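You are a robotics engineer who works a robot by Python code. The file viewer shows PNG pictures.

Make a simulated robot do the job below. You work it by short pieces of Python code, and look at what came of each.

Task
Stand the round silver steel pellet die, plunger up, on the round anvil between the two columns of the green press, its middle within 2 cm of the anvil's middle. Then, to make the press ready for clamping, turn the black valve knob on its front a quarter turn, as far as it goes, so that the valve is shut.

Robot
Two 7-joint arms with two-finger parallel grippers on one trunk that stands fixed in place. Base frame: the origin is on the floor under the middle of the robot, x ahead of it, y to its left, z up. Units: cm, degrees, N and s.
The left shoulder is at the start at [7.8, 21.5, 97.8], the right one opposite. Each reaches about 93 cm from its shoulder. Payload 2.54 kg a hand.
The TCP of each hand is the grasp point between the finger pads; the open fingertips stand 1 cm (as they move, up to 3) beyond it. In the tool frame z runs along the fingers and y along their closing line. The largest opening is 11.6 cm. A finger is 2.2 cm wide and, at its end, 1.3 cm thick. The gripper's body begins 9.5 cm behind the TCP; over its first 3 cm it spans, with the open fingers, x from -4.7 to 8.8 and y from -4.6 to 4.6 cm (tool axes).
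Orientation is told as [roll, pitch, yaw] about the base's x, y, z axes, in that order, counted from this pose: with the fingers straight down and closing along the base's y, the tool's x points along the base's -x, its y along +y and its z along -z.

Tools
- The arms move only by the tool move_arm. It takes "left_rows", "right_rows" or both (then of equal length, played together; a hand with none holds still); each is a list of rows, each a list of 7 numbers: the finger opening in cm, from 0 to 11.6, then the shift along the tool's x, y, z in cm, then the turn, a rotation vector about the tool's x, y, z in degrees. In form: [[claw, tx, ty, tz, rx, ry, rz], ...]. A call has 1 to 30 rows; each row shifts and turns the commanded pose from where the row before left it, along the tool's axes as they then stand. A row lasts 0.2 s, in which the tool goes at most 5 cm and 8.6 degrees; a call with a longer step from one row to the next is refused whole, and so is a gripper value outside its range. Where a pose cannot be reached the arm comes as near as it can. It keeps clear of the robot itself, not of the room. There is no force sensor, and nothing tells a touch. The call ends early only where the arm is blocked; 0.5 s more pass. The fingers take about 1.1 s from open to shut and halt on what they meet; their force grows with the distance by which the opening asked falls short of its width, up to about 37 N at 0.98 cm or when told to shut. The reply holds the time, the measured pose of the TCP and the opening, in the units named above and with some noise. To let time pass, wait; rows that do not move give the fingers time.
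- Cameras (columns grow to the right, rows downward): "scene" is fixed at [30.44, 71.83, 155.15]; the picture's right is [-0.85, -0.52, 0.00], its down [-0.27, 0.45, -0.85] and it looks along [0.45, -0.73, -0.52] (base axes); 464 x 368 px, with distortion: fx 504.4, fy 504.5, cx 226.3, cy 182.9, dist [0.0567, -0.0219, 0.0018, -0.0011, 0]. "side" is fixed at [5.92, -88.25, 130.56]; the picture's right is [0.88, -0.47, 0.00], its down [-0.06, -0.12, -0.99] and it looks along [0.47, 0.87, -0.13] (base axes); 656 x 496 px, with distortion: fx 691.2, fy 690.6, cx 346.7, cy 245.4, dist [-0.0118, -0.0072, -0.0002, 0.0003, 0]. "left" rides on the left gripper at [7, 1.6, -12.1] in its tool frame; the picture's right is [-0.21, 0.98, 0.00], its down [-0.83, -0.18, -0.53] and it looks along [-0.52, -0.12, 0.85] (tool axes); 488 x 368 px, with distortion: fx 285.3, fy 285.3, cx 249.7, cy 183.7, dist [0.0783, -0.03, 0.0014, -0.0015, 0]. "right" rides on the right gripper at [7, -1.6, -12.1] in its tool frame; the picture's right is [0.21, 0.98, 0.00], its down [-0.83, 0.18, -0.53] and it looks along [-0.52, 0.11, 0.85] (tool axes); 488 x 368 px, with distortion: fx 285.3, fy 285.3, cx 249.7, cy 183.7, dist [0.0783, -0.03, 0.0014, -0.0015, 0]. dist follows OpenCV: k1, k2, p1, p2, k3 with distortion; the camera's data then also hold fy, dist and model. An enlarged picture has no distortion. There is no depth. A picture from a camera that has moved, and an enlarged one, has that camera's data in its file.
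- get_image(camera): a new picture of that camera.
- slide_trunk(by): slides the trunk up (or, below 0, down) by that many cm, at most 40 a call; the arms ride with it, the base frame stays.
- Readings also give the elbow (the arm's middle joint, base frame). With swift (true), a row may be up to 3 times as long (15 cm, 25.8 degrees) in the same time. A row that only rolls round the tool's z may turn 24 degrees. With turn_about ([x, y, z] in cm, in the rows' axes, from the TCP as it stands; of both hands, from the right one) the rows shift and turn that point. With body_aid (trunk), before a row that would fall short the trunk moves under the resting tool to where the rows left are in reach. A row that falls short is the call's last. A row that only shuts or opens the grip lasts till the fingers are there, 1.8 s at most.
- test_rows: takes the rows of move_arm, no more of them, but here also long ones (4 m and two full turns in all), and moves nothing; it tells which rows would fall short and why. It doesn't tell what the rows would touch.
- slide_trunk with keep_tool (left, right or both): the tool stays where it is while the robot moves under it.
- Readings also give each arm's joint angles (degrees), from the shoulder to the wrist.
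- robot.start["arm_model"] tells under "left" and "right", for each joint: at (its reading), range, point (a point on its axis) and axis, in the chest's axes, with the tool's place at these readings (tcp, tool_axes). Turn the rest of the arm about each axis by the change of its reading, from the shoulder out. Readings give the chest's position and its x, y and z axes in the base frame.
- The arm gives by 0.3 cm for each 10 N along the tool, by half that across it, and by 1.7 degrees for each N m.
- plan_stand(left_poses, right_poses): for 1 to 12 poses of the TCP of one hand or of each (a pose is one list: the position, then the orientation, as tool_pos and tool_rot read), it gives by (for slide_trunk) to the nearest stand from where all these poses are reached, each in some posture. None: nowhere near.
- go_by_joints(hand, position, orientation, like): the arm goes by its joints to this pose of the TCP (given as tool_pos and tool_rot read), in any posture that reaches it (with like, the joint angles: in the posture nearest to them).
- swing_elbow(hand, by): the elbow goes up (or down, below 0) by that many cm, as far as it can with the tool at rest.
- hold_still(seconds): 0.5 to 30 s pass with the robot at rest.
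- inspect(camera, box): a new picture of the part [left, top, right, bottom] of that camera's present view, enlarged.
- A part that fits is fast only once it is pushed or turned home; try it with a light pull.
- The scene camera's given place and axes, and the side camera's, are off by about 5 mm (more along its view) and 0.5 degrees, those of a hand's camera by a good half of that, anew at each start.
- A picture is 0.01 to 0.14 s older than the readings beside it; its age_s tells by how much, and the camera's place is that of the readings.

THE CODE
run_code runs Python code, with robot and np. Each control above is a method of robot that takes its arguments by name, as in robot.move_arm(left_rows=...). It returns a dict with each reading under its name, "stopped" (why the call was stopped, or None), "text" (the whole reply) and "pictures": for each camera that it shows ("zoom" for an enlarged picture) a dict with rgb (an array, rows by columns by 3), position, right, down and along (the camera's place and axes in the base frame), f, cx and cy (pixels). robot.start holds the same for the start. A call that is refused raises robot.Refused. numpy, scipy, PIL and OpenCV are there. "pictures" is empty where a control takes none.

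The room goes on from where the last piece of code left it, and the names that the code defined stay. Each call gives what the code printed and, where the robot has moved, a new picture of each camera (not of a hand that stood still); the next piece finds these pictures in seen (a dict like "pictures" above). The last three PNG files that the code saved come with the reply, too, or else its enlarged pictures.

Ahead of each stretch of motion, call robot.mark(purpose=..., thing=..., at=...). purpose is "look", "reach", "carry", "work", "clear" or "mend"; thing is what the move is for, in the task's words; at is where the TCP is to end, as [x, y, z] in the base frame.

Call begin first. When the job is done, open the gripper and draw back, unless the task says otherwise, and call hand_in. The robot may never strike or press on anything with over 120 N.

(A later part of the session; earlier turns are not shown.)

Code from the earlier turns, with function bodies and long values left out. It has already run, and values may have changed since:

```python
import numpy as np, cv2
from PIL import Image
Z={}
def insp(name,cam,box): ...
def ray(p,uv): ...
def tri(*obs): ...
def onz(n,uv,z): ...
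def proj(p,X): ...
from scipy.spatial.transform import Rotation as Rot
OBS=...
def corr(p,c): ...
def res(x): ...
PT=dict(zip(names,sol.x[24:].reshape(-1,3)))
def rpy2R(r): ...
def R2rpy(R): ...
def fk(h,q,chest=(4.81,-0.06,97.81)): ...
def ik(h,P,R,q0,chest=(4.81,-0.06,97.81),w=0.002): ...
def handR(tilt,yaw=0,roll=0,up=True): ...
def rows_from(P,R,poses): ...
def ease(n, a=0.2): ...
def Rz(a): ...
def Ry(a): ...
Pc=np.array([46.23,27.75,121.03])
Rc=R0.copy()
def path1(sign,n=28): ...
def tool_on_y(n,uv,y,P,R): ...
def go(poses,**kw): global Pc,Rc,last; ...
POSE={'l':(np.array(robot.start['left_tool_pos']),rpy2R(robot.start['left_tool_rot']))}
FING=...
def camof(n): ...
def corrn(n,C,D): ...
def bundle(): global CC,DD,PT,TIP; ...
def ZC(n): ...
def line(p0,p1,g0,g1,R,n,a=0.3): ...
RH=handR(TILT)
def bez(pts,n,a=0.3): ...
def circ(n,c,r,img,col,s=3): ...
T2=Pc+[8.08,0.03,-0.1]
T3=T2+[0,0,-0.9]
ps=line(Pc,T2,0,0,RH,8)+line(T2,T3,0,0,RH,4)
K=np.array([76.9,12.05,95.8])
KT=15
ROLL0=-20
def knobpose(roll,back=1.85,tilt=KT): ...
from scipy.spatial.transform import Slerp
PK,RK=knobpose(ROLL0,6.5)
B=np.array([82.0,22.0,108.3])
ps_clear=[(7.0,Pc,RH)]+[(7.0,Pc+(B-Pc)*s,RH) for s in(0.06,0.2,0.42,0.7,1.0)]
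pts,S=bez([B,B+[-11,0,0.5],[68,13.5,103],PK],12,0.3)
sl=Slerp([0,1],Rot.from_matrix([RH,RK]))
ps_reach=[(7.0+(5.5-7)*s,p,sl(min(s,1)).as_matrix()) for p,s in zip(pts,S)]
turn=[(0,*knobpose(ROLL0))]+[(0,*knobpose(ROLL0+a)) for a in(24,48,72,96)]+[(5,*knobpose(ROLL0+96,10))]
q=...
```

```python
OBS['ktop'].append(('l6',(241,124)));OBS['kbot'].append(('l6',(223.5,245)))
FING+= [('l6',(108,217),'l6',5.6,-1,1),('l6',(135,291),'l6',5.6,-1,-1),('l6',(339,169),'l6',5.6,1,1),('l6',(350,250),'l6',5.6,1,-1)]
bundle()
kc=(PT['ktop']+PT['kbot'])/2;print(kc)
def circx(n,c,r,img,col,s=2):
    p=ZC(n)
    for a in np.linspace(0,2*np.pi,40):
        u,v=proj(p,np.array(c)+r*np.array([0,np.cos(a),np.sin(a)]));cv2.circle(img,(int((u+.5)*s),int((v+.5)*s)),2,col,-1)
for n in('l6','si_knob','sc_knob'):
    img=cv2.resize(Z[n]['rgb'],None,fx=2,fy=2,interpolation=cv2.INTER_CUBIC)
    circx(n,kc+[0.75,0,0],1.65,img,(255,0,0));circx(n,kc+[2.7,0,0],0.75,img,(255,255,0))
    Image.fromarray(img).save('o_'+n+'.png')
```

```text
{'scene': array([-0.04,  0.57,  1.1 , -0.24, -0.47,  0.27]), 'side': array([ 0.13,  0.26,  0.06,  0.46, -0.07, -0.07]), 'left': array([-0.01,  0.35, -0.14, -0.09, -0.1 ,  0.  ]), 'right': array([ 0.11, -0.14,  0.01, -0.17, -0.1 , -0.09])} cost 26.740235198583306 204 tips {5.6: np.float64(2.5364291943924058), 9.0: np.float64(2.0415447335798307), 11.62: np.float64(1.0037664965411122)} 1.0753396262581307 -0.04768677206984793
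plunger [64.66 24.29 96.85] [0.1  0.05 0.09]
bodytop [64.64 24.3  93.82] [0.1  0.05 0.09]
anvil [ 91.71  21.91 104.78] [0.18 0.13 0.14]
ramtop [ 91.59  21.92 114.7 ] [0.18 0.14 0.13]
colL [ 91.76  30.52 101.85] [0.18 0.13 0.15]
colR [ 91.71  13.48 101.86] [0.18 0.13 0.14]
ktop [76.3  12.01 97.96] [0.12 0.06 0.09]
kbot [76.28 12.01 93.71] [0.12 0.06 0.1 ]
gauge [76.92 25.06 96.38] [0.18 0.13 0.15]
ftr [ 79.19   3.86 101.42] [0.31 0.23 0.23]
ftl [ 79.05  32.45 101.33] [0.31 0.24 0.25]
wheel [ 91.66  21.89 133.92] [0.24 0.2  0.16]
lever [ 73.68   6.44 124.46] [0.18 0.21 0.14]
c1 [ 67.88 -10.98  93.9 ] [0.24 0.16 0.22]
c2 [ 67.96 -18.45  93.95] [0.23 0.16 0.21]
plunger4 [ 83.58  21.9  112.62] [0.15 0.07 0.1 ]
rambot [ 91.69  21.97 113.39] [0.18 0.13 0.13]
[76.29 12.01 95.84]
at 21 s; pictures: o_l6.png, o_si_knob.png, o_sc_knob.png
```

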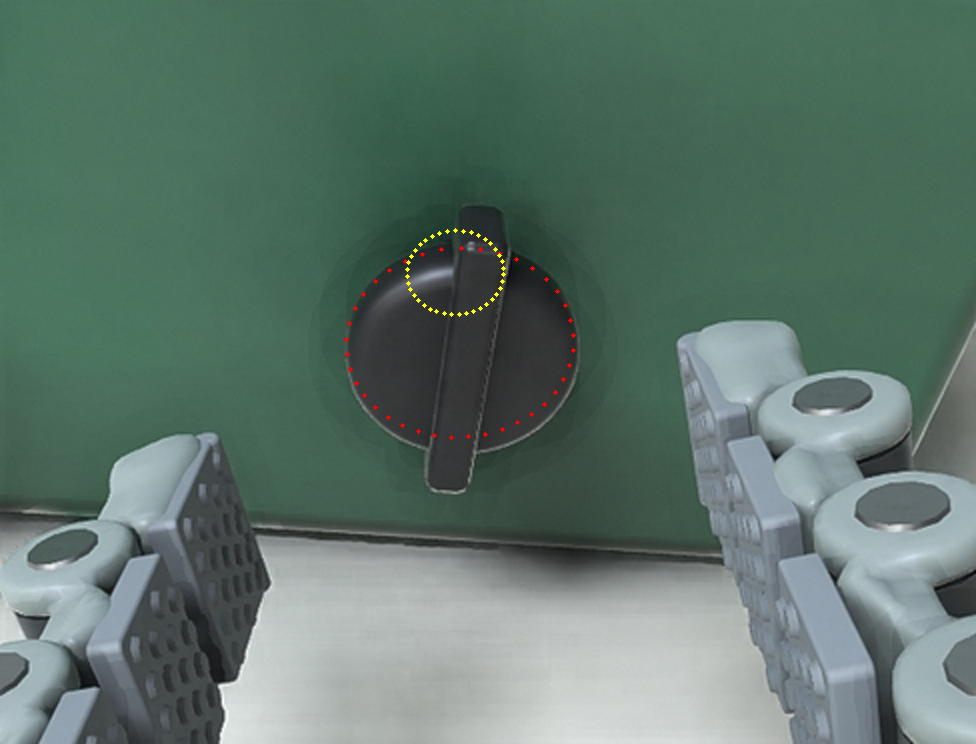

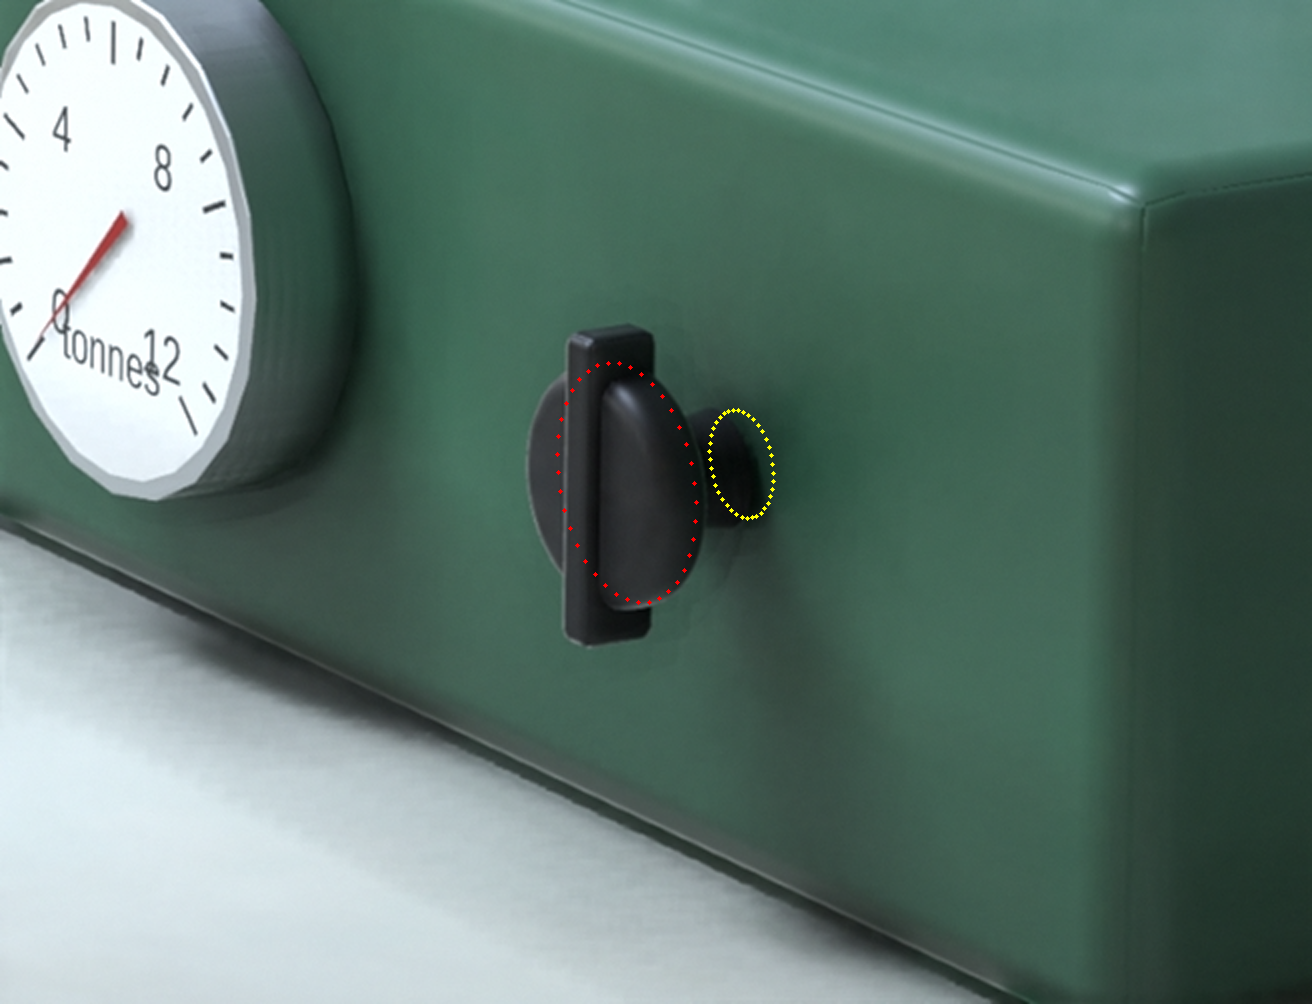

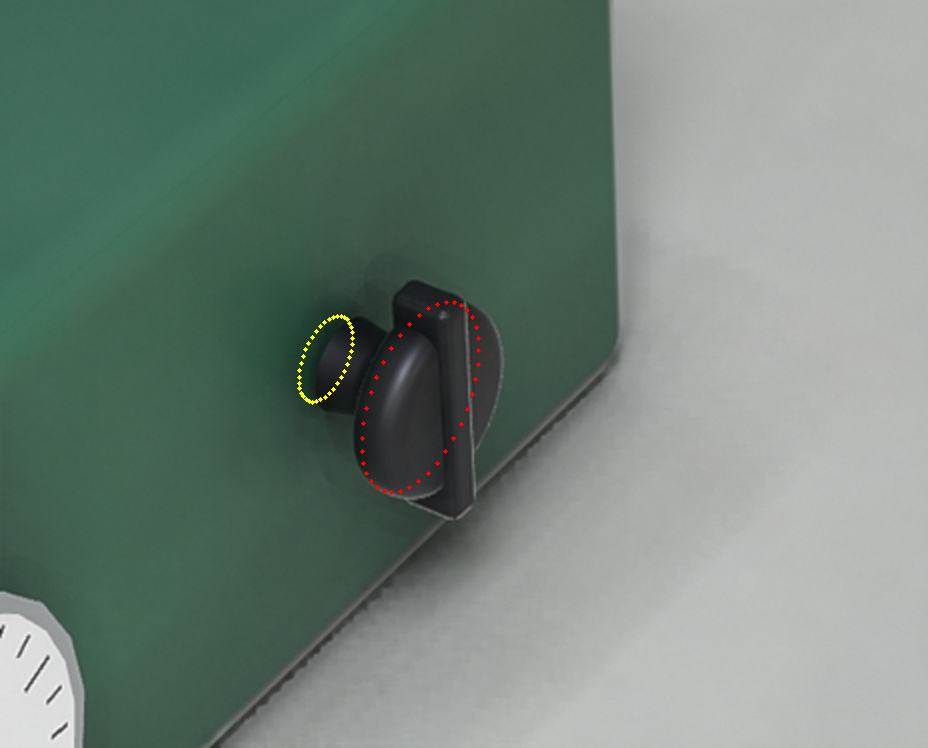

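```python
K=np.array([76.82,12.04,95.82])
GK,RK=knobpose(ROLL0)
robot.mark(purpose='reach',thing='black valve knob',at=[float(v) for v in GK])
go(line(Pc,GK,5.5,5.0,RK,5)+[(2.4,GK,RK)])
POSE['l7']=(np.array(last['left_tool_pos']),rpy2R(last['left_tool_rot']))
insp('l7','left',[170,100,330,240])
insp('si7','side',[380,310,490,392])
```

```text
stopped None | cmd [75.03 12.2  96.27] [  54.58   65.19 -128.08]
t: 23.9
left_tool_pos: [75.12, 12.16, 96.36]
left_tool_rot: [55.0, 65.0, -127.8]
left_finger_gap: 3.33
left_joint angles: [111.1, 40.0, -110.3, 104.6, -155.6, 54.1, 113.1]
left_elbow: [34.14, 42.48, 107.37]
right_tool_pos: [32.81, -5.7, 121.04]
right_tool_rot: [0.0, 0.0, 0.0]
right_finger_gap: 11.58
right_joint angles: [158.2, 22.5, -99.7, 80.6, -28.1, 115.0, -112.6]
right_elbow: [20.41, -33.0, 128.47]
left joints allow a turn about the tool's z of: [320.0, -100.0]
trunk travel left (down, up): [-21.5, 7.4]
chest position: [4.83, -0.12, 97.85]
chest axes: [[1.0, 0.0, 0.0001], [0.0, 1.0, 0.0002], [-0.0001, -0.0002, 1.0]]
err [ 0.09 -0.04  0.09] [-0.25 -0.02 -0.1 ]
l7 {'position': array([ 65.24,  14.08, 106.06]), 'right': array([-0.06, -0.99,  0.14]), 'down': array([-0.73, -0.06, -0.68]), 'along': array([ 0.68, -0.14, -0.72]), 'f': 762.1, 'cx': 242.9, 'cy': 222.4, 'age_s': 0.041, 'rgb': (372, 488, 3)}
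si7 {'position': array([  5.92, -88.25, 130.56]), 'right': array([ 0.88, -0.47,  0.  ]), 'down': array([-0.06, -0.12, -0.99]), 'along': array([ 0.47,  0.87, -0.13]), 'f': 4118.8, 'cx': -198.7, 'cy': -379.8, 'age_s': 0.044, 'rgb': (502, 656, 3)}
at 24 s; pictures: scene, left, side, l7.png, si7.png
```

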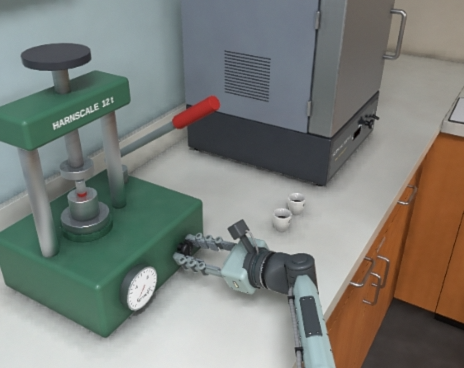

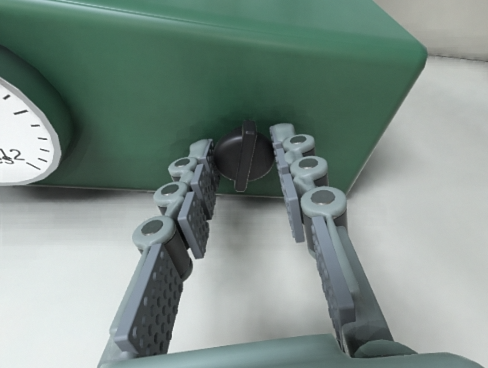

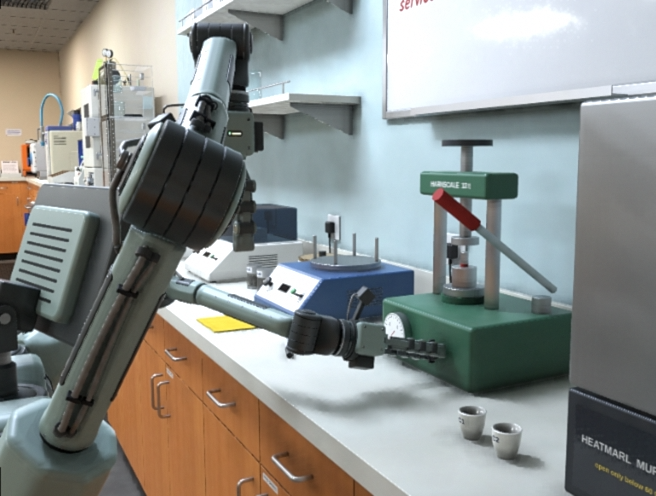

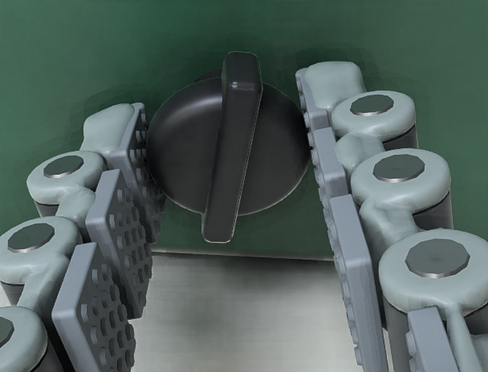

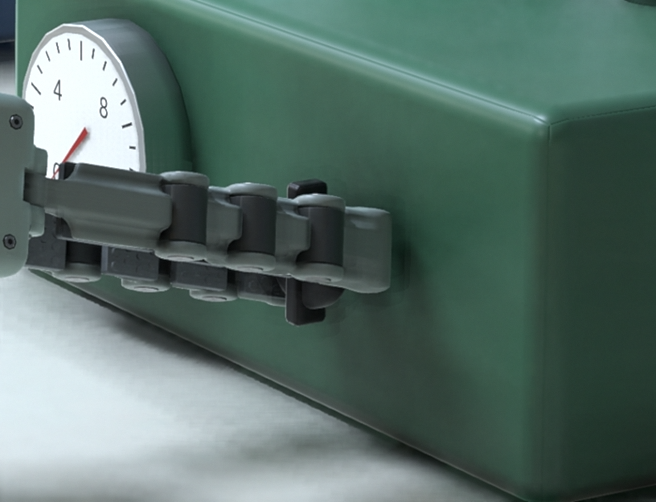

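```python
robot.mark(purpose='work',thing='black valve knob',at=[float(v) for v in knobpose(ROLL0+90)[0]])
go([(2.4,*knobpose(ROLL0+a)) for a in(3,8,13)])
POSE['l8']=(np.array(last['left_tool_pos']),rpy2R(last['left_tool_rot']))
insp('l8','left',[170,100,330,240])
insp('si8','side',[380,310,490,392])
```

```text
stopped None | cmd [75.03 12.1  96.3 ] [  25.38   73.48 -155.54]
t: 24.8
left_tool_pos: [75.11, 11.93, 96.35]
left_tool_rot: [26.1, 73.3, -154.9]
left_finger_gap: 3.33
left_joint angles: [115.3, 36.7, -114.9, 104.0, -152.9, 57.0, 103.7]
left_elbow: [34.63, 40.96, 109.57]
right_tool_pos: [32.82, -5.68, 121.04]
right_tool_rot: [0.0, 0.0, 0.0]
right_finger_gap: 11.58
right_joint angles: [158.2, 22.4, -99.7, 80.4, -28.0, 115.2, -112.7]
right_elbow: [20.33, -33.15, 128.46]
left joints allow a turn about the tool's z of: [300.0, -100.0]
trunk travel left (down, up): [-21.5, 7.4]
chest position: [4.77, 0.01, 97.8]
chest axes: [[1.0, 0.0, 0.0], [0.0, 1.0, 0.0], [0.0, 0.0, 1.0]]
err [ 0.08 -0.17  0.05] [-0.26  0.08 -0.05]
l8 {'position': array([ 65.12,  11.8 , 106.27]), 'right': array([-0.06, -0.99, -0.08]), 'down': array([-0.73,  0.1 , -0.68]), 'along': array([ 0.68,  0.02, -0.73]), 'f': 762.1, 'cx': 242.9, 'cy': 222.4, 'age_s': 0.024, 'rgb': (372, 488, 3)}
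si8 {'position': array([  5.92, -88.25, 130.56]), 'right': array([ 0.88, -0.47,  0.  ]), 'down': array([-0.06, -0.12, -0.99]), 'along': array([ 0.47,  0.87, -0.13]), 'f': 4118.8, 'cx': -198.7, 'cy': -379.8, 'age_s': 0.027, 'rgb': (502, 656, 3)}
at 25 s; pictures: scene, left, side, l8.png, si8.png
```

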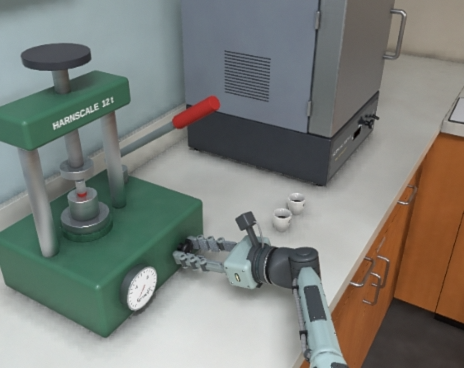

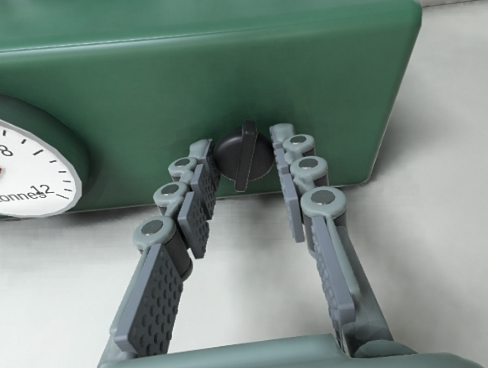

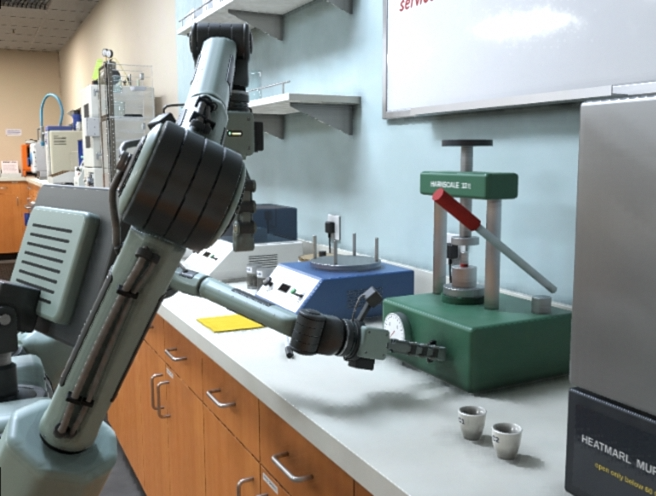

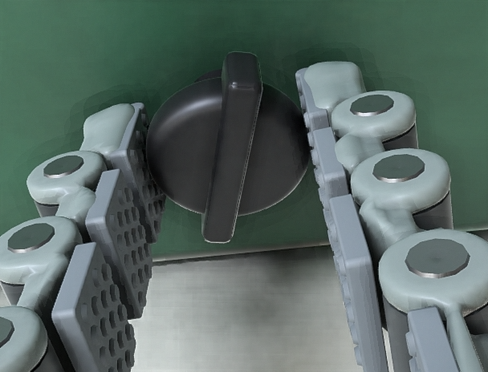

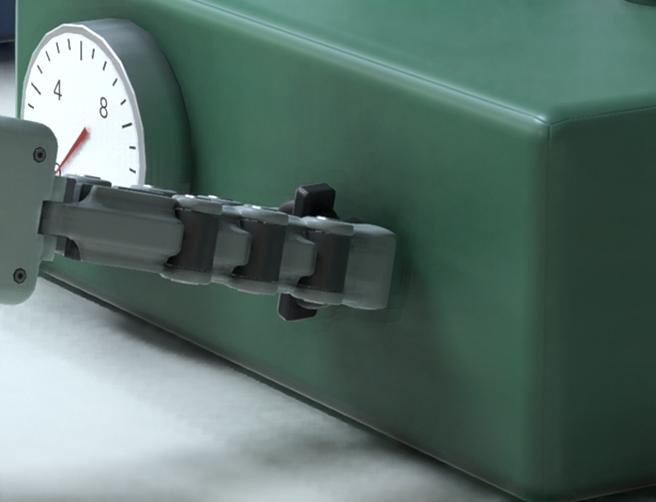

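```python
angs=[18,25,33,41,49,57,65,73,80,86,90,92.5,94]
ps=[(2.4,*knobpose(ROLL0+a)) for a in angs]
print(robot.test_rows(left_rows=rows_from(Pc,Rc,ps))['text'])
go(ps)
POSE['l9']=(np.array(last['left_tool_pos']),rpy2R(last['left_tool_rot']))
insp('l9','left',[170,100,330,240])
insp('si9','side',[380,310,490,392])
insp('si9b','side',[240,290,480,420])
```

```text
every row is in reach
stopped None | cmd [75.03 11.58 95.95] [-85.76  15.44 105.58]
t: 27.6
left_tool_pos: [75.07, 11.72, 96.14]
left_tool_rot: [-85.8, 16.3, 105.7]
left_finger_gap: 3.33
left_joint angles: [125.3, 15.4, -136.2, 100.3, -151.7, 74.4, 51.7]
left_elbow: [36.58, 29.7, 116.63]
right_tool_pos: [32.79, -5.65, 121.04]
right_tool_rot: [0.0, 0.0, 0.0]
right_finger_gap: 11.58
right_joint angles: [158.2, 22.4, -99.7, 80.4, -28.1, 115.2, -112.7]
right_elbow: [20.33, -33.15, 128.46]
left joints allow a turn about the tool's z of: [230.0, -140.0]
trunk travel left (down, up): [-21.5, 7.4]
chest position: [4.75, 0.03, 97.8]
chest axes: [[1.0, 0.0, 0.0003], [0.0, 1.0, -0.0003], [-0.0003, 0.0003, 1.0]]
err [0.04 0.14 0.19] [-0.82 -0.27  0.14]
l9 {'position': array([65.17,  1.64, 97.45]), 'right': array([-0.05, -0.09, -0.99]), 'down': array([-0.73,  0.68, -0.02]), 'along': array([ 0.68,  0.73, -0.1 ]), 'f': 762.1, 'cx': 242.9, 'cy': 222.4, 'age_s': 0.024, 'rgb': (372, 488, 3)}
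si9 {'position': array([  5.92, -88.25, 130.56]), 'right': array([ 0.88, -0.47,  0.  ]), 'down': array([-0.06, -0.12, -0.99]), 'along': array([ 0.47,  0.87, -0.13]), 'f': 4118.8, 'cx': -198.7, 'cy': -379.8, 'age_s': 0.027, 'rgb': (502, 656, 3)}
si9b {'position': array([  5.92, -88.25, 130.56]), 'right': array([ 0.88, -0.47,  0.  ]), 'down': array([-0.06, -0.12, -0.99]), 'along': array([ 0.47,  0.87, -0.13]), 'f': 1887.2, 'cx': 291.6, 'cy': -49.1, 'age_s': 0.027, 'rgb': (502, 656, 3)}
at 28 s; pictures: scene, left, side, l9.png, si9.png, si9b.png
```

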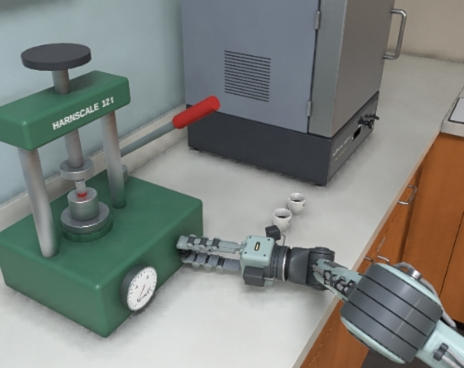

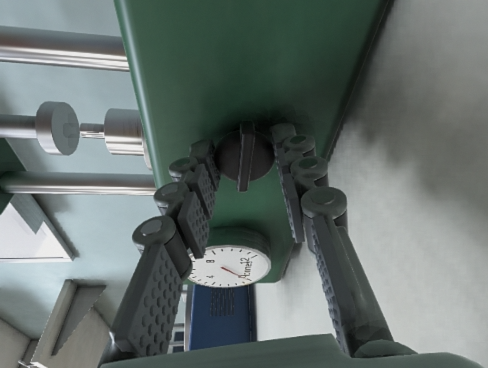

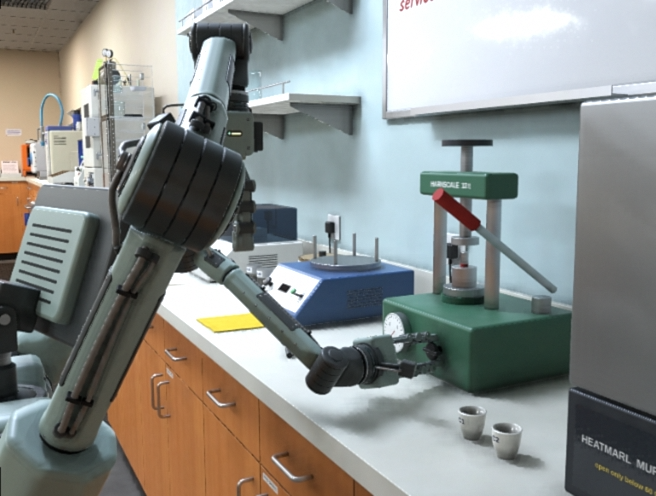

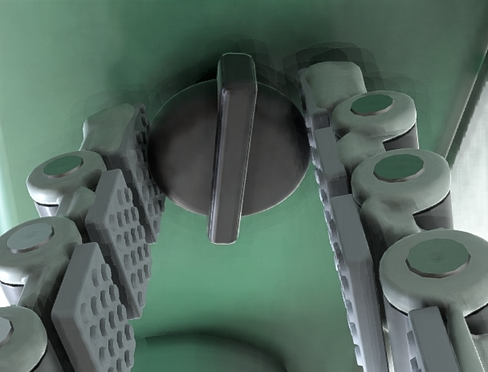

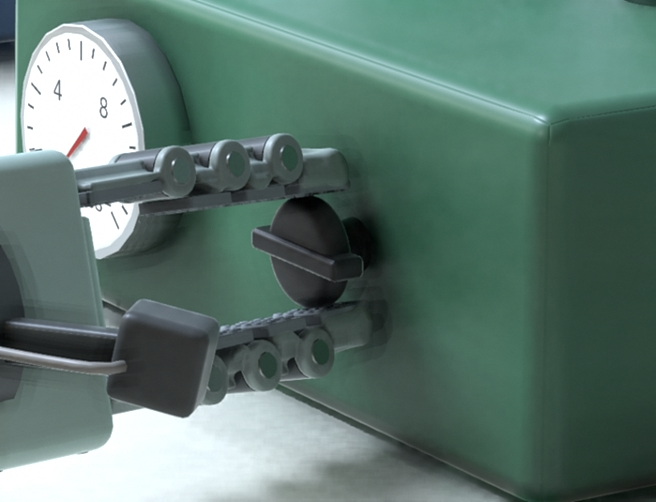

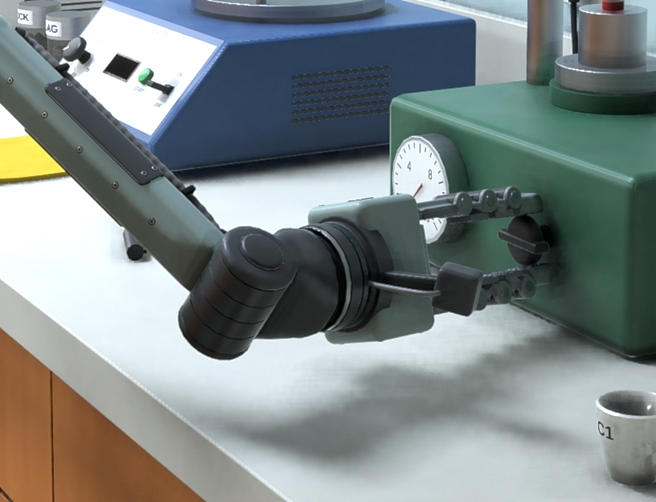

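```python
def onx(p,uv,x):
    o,d=ray(p,uv);return o+d*(x-o[0])/d[0]
DD['l7']=DD['l8']=DD['l9']=np.zeros(6)
for n,a,b in[('l7',(242,87),(217.5,241)),('l8',(242,87),(217.5,241)),('l9',(236.5,88),(223.5,242))]:
    A=onx(ZC(n),a,76.29);B_=onx(ZC(n),b,76.29);d=A-B_
    print(n,A,B_,'angle cw',np.degrees(np.arctan2(-d[1],d[2])))
```

```text
l7 [76.29 11.93 97.96] [76.29 11.87 93.76] angle cw -0.7345194056092191
l8 [76.29 11.53 97.81] [76.29 12.43 93.66] angle cw 12.241395170315602
l9 [76.29  9.96 95.91] [76.29 14.2  95.85] angle cw 89.22780355081625
at 28 s; pictures: none, as the robot has not moved
```

```python
END=np.array([65.0,12.5,104.0])
robot.mark(purpose='clear',thing='black valve knob',at=[float(v) for v in END])
pts,S=bez([Pc,Pc+[-7,-0.5,0.3],END+[1,0,-4],END],9,0.35)
ps=[(5.0,Pc,Rc)]+[(5.0+max(0,s-0.4)/0.6*3,p,Rc) for p,s in zip(pts,S)]
for g,p,R in ps: print(round(g,1),p)
t=robot.test_rows(left_rows=rows_from(Pc,Rc,ps))['text'];print(t)
if 'every row' in t:
    go(ps)
    insp('si10','side',[380,310,490,392])
    insp('si11','side',[410,222,520,312])
    insp('sc11','scene',[30,140,230,300])
```

```text
5.0 [75.03 11.58 95.95]
5.0 [74.39 11.54 95.99]
5.0 [73.09 11.48 96.14]
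5.0 [71.17 11.49 96.59]
5.1 [69.27 11.62 97.44]
5.9 [67.64 11.88 98.71]
6.6 [ 66.4   12.18 100.36]
7.3 [ 65.57  12.41 102.13]
7.8 [ 65.17  12.49 103.38]
8.0 [ 65.   12.5 104. ]
every row is in reach
stopped None | cmd [ 65.   12.5 104. ] [-85.76  15.44 105.58]
t: 31.5
left_tool_pos: [64.93, 12.45, 104.09]
left_tool_rot: [-85.5, 15.5, 105.8]
left_finger_gap: 7.95
left_joint angles: [140.6, 22.4, -131.4, 118.9, -141.9, 81.3, 46.5]
left_elbow: [29.65, 33.32, 122.5]
right_tool_pos: [32.82, -5.68, 121.04]
right_tool_rot: [0.0, 0.0, 0.0]
right_finger_gap: 11.58
right_joint angles: [158.2, 22.4, -99.7, 80.5, -28.1, 115.1, -112.6]
right_elbow: [20.44, -33.12, 128.57]
left joints allow a turn about the tool's z of: [230.0, -160.0]
trunk travel left (down, up): [-21.5, 7.4]
chest position: [4.77, 0.01, 97.85]
chest axes: [[1.0, 0.0, 0.0], [0.0, 1.0, 0.0], [0.0, 0.0, 1.0]]
err [-0.07 -0.05  0.09] [-0.12  0.22  0.16]
si10 {'position': array([  5.92, -88.25, 130.56]), 'right': array([ 0.88, -0.47,  0.  ]), 'down': array([-0.06, -0.12, -0.99]), 'along': array([ 0.47,  0.87, -0.13]), 'f': 4118.8, 'cx': -198.7, 'cy': -379.8, 'age_s': 0.026, 'rgb': (502, 656, 3)}
si11 {'position': array([  5.92, -88.25, 130.56]), 'right': array([ 0.88, -0.47,  0.  ]), 'down': array([-0.06, -0.12, -0.99]), 'along': array([ 0.47,  0.87, -0.13]), 'f': 3845.3, 'cx': -330.7, 'cy': 130.2, 'age_s': 0.026, 'rgb': (502, 656, 3)}
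sc11 {'position': array([ 30.44,  71.83, 155.15]), 'right': array([-0.85, -0.52,  0.  ]), 'down': array([-0.27,  0.45, -0.85]), 'along': array([ 0.45, -0.73, -0.52]), 'f': 1181.0, 'cx': 455.2, 'cy': 100.4, 'age_s': 0.035, 'rgb': (374, 464, 3)}
at 32 s; pictures: scene, left, side, si10.png, si11.png, sc11.png
```

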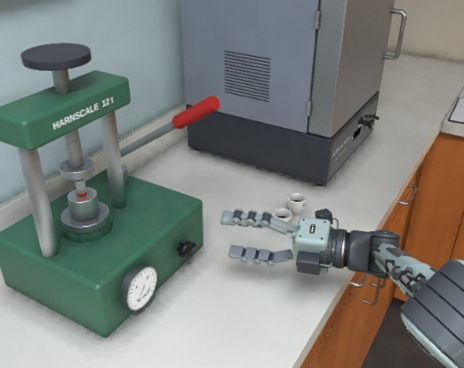

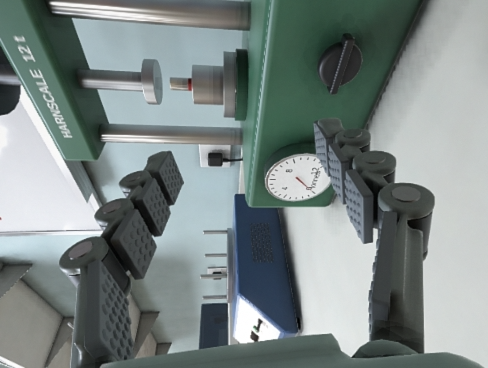

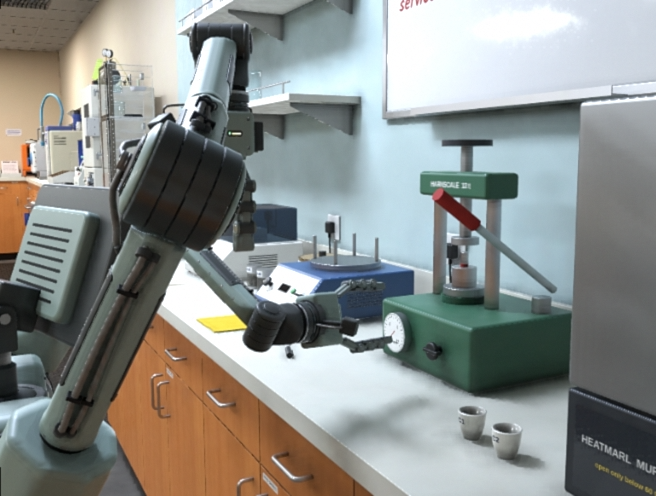

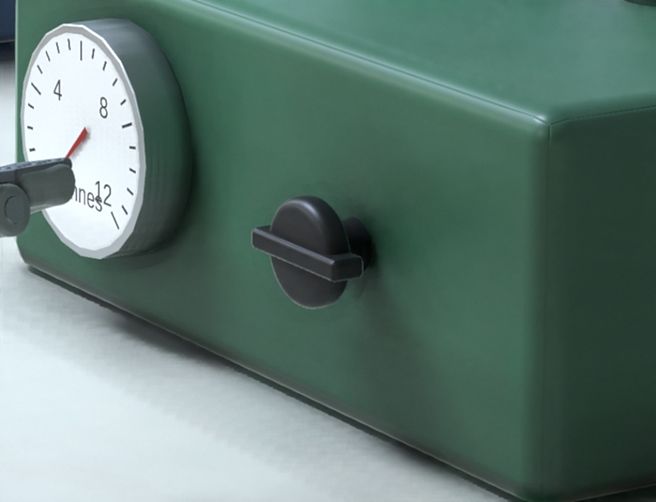

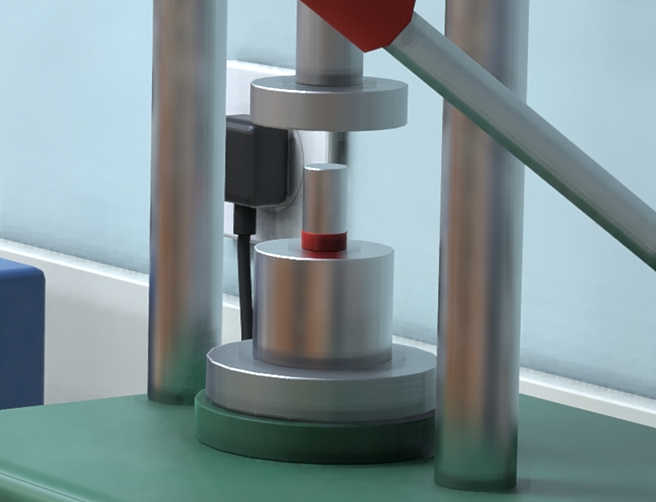

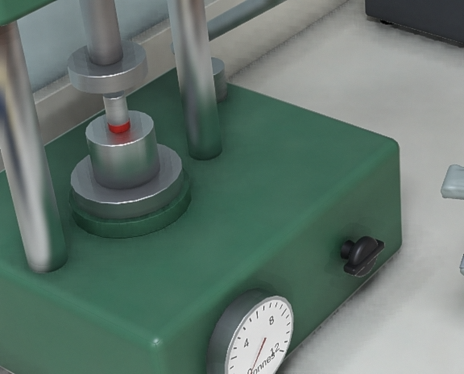

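```python
X,e=tri((ZC('si11'),(324.5,250)),(ZC('sc6'),(176.5,170)))
print('die body top',X,e,'anvil',PT['anvil'],'offset',np.linalg.norm((X-PT['anvil'])[:2]))
```

```text
die body top [ 91.54  21.89 108.77] [0. 0.] anvil [ 91.71  21.91 104.78] offset 0.16970078149436246
at 32 s; pictures: none, as the robot has not moved
```

Request:
hand_in()

```text
Handed in.
```

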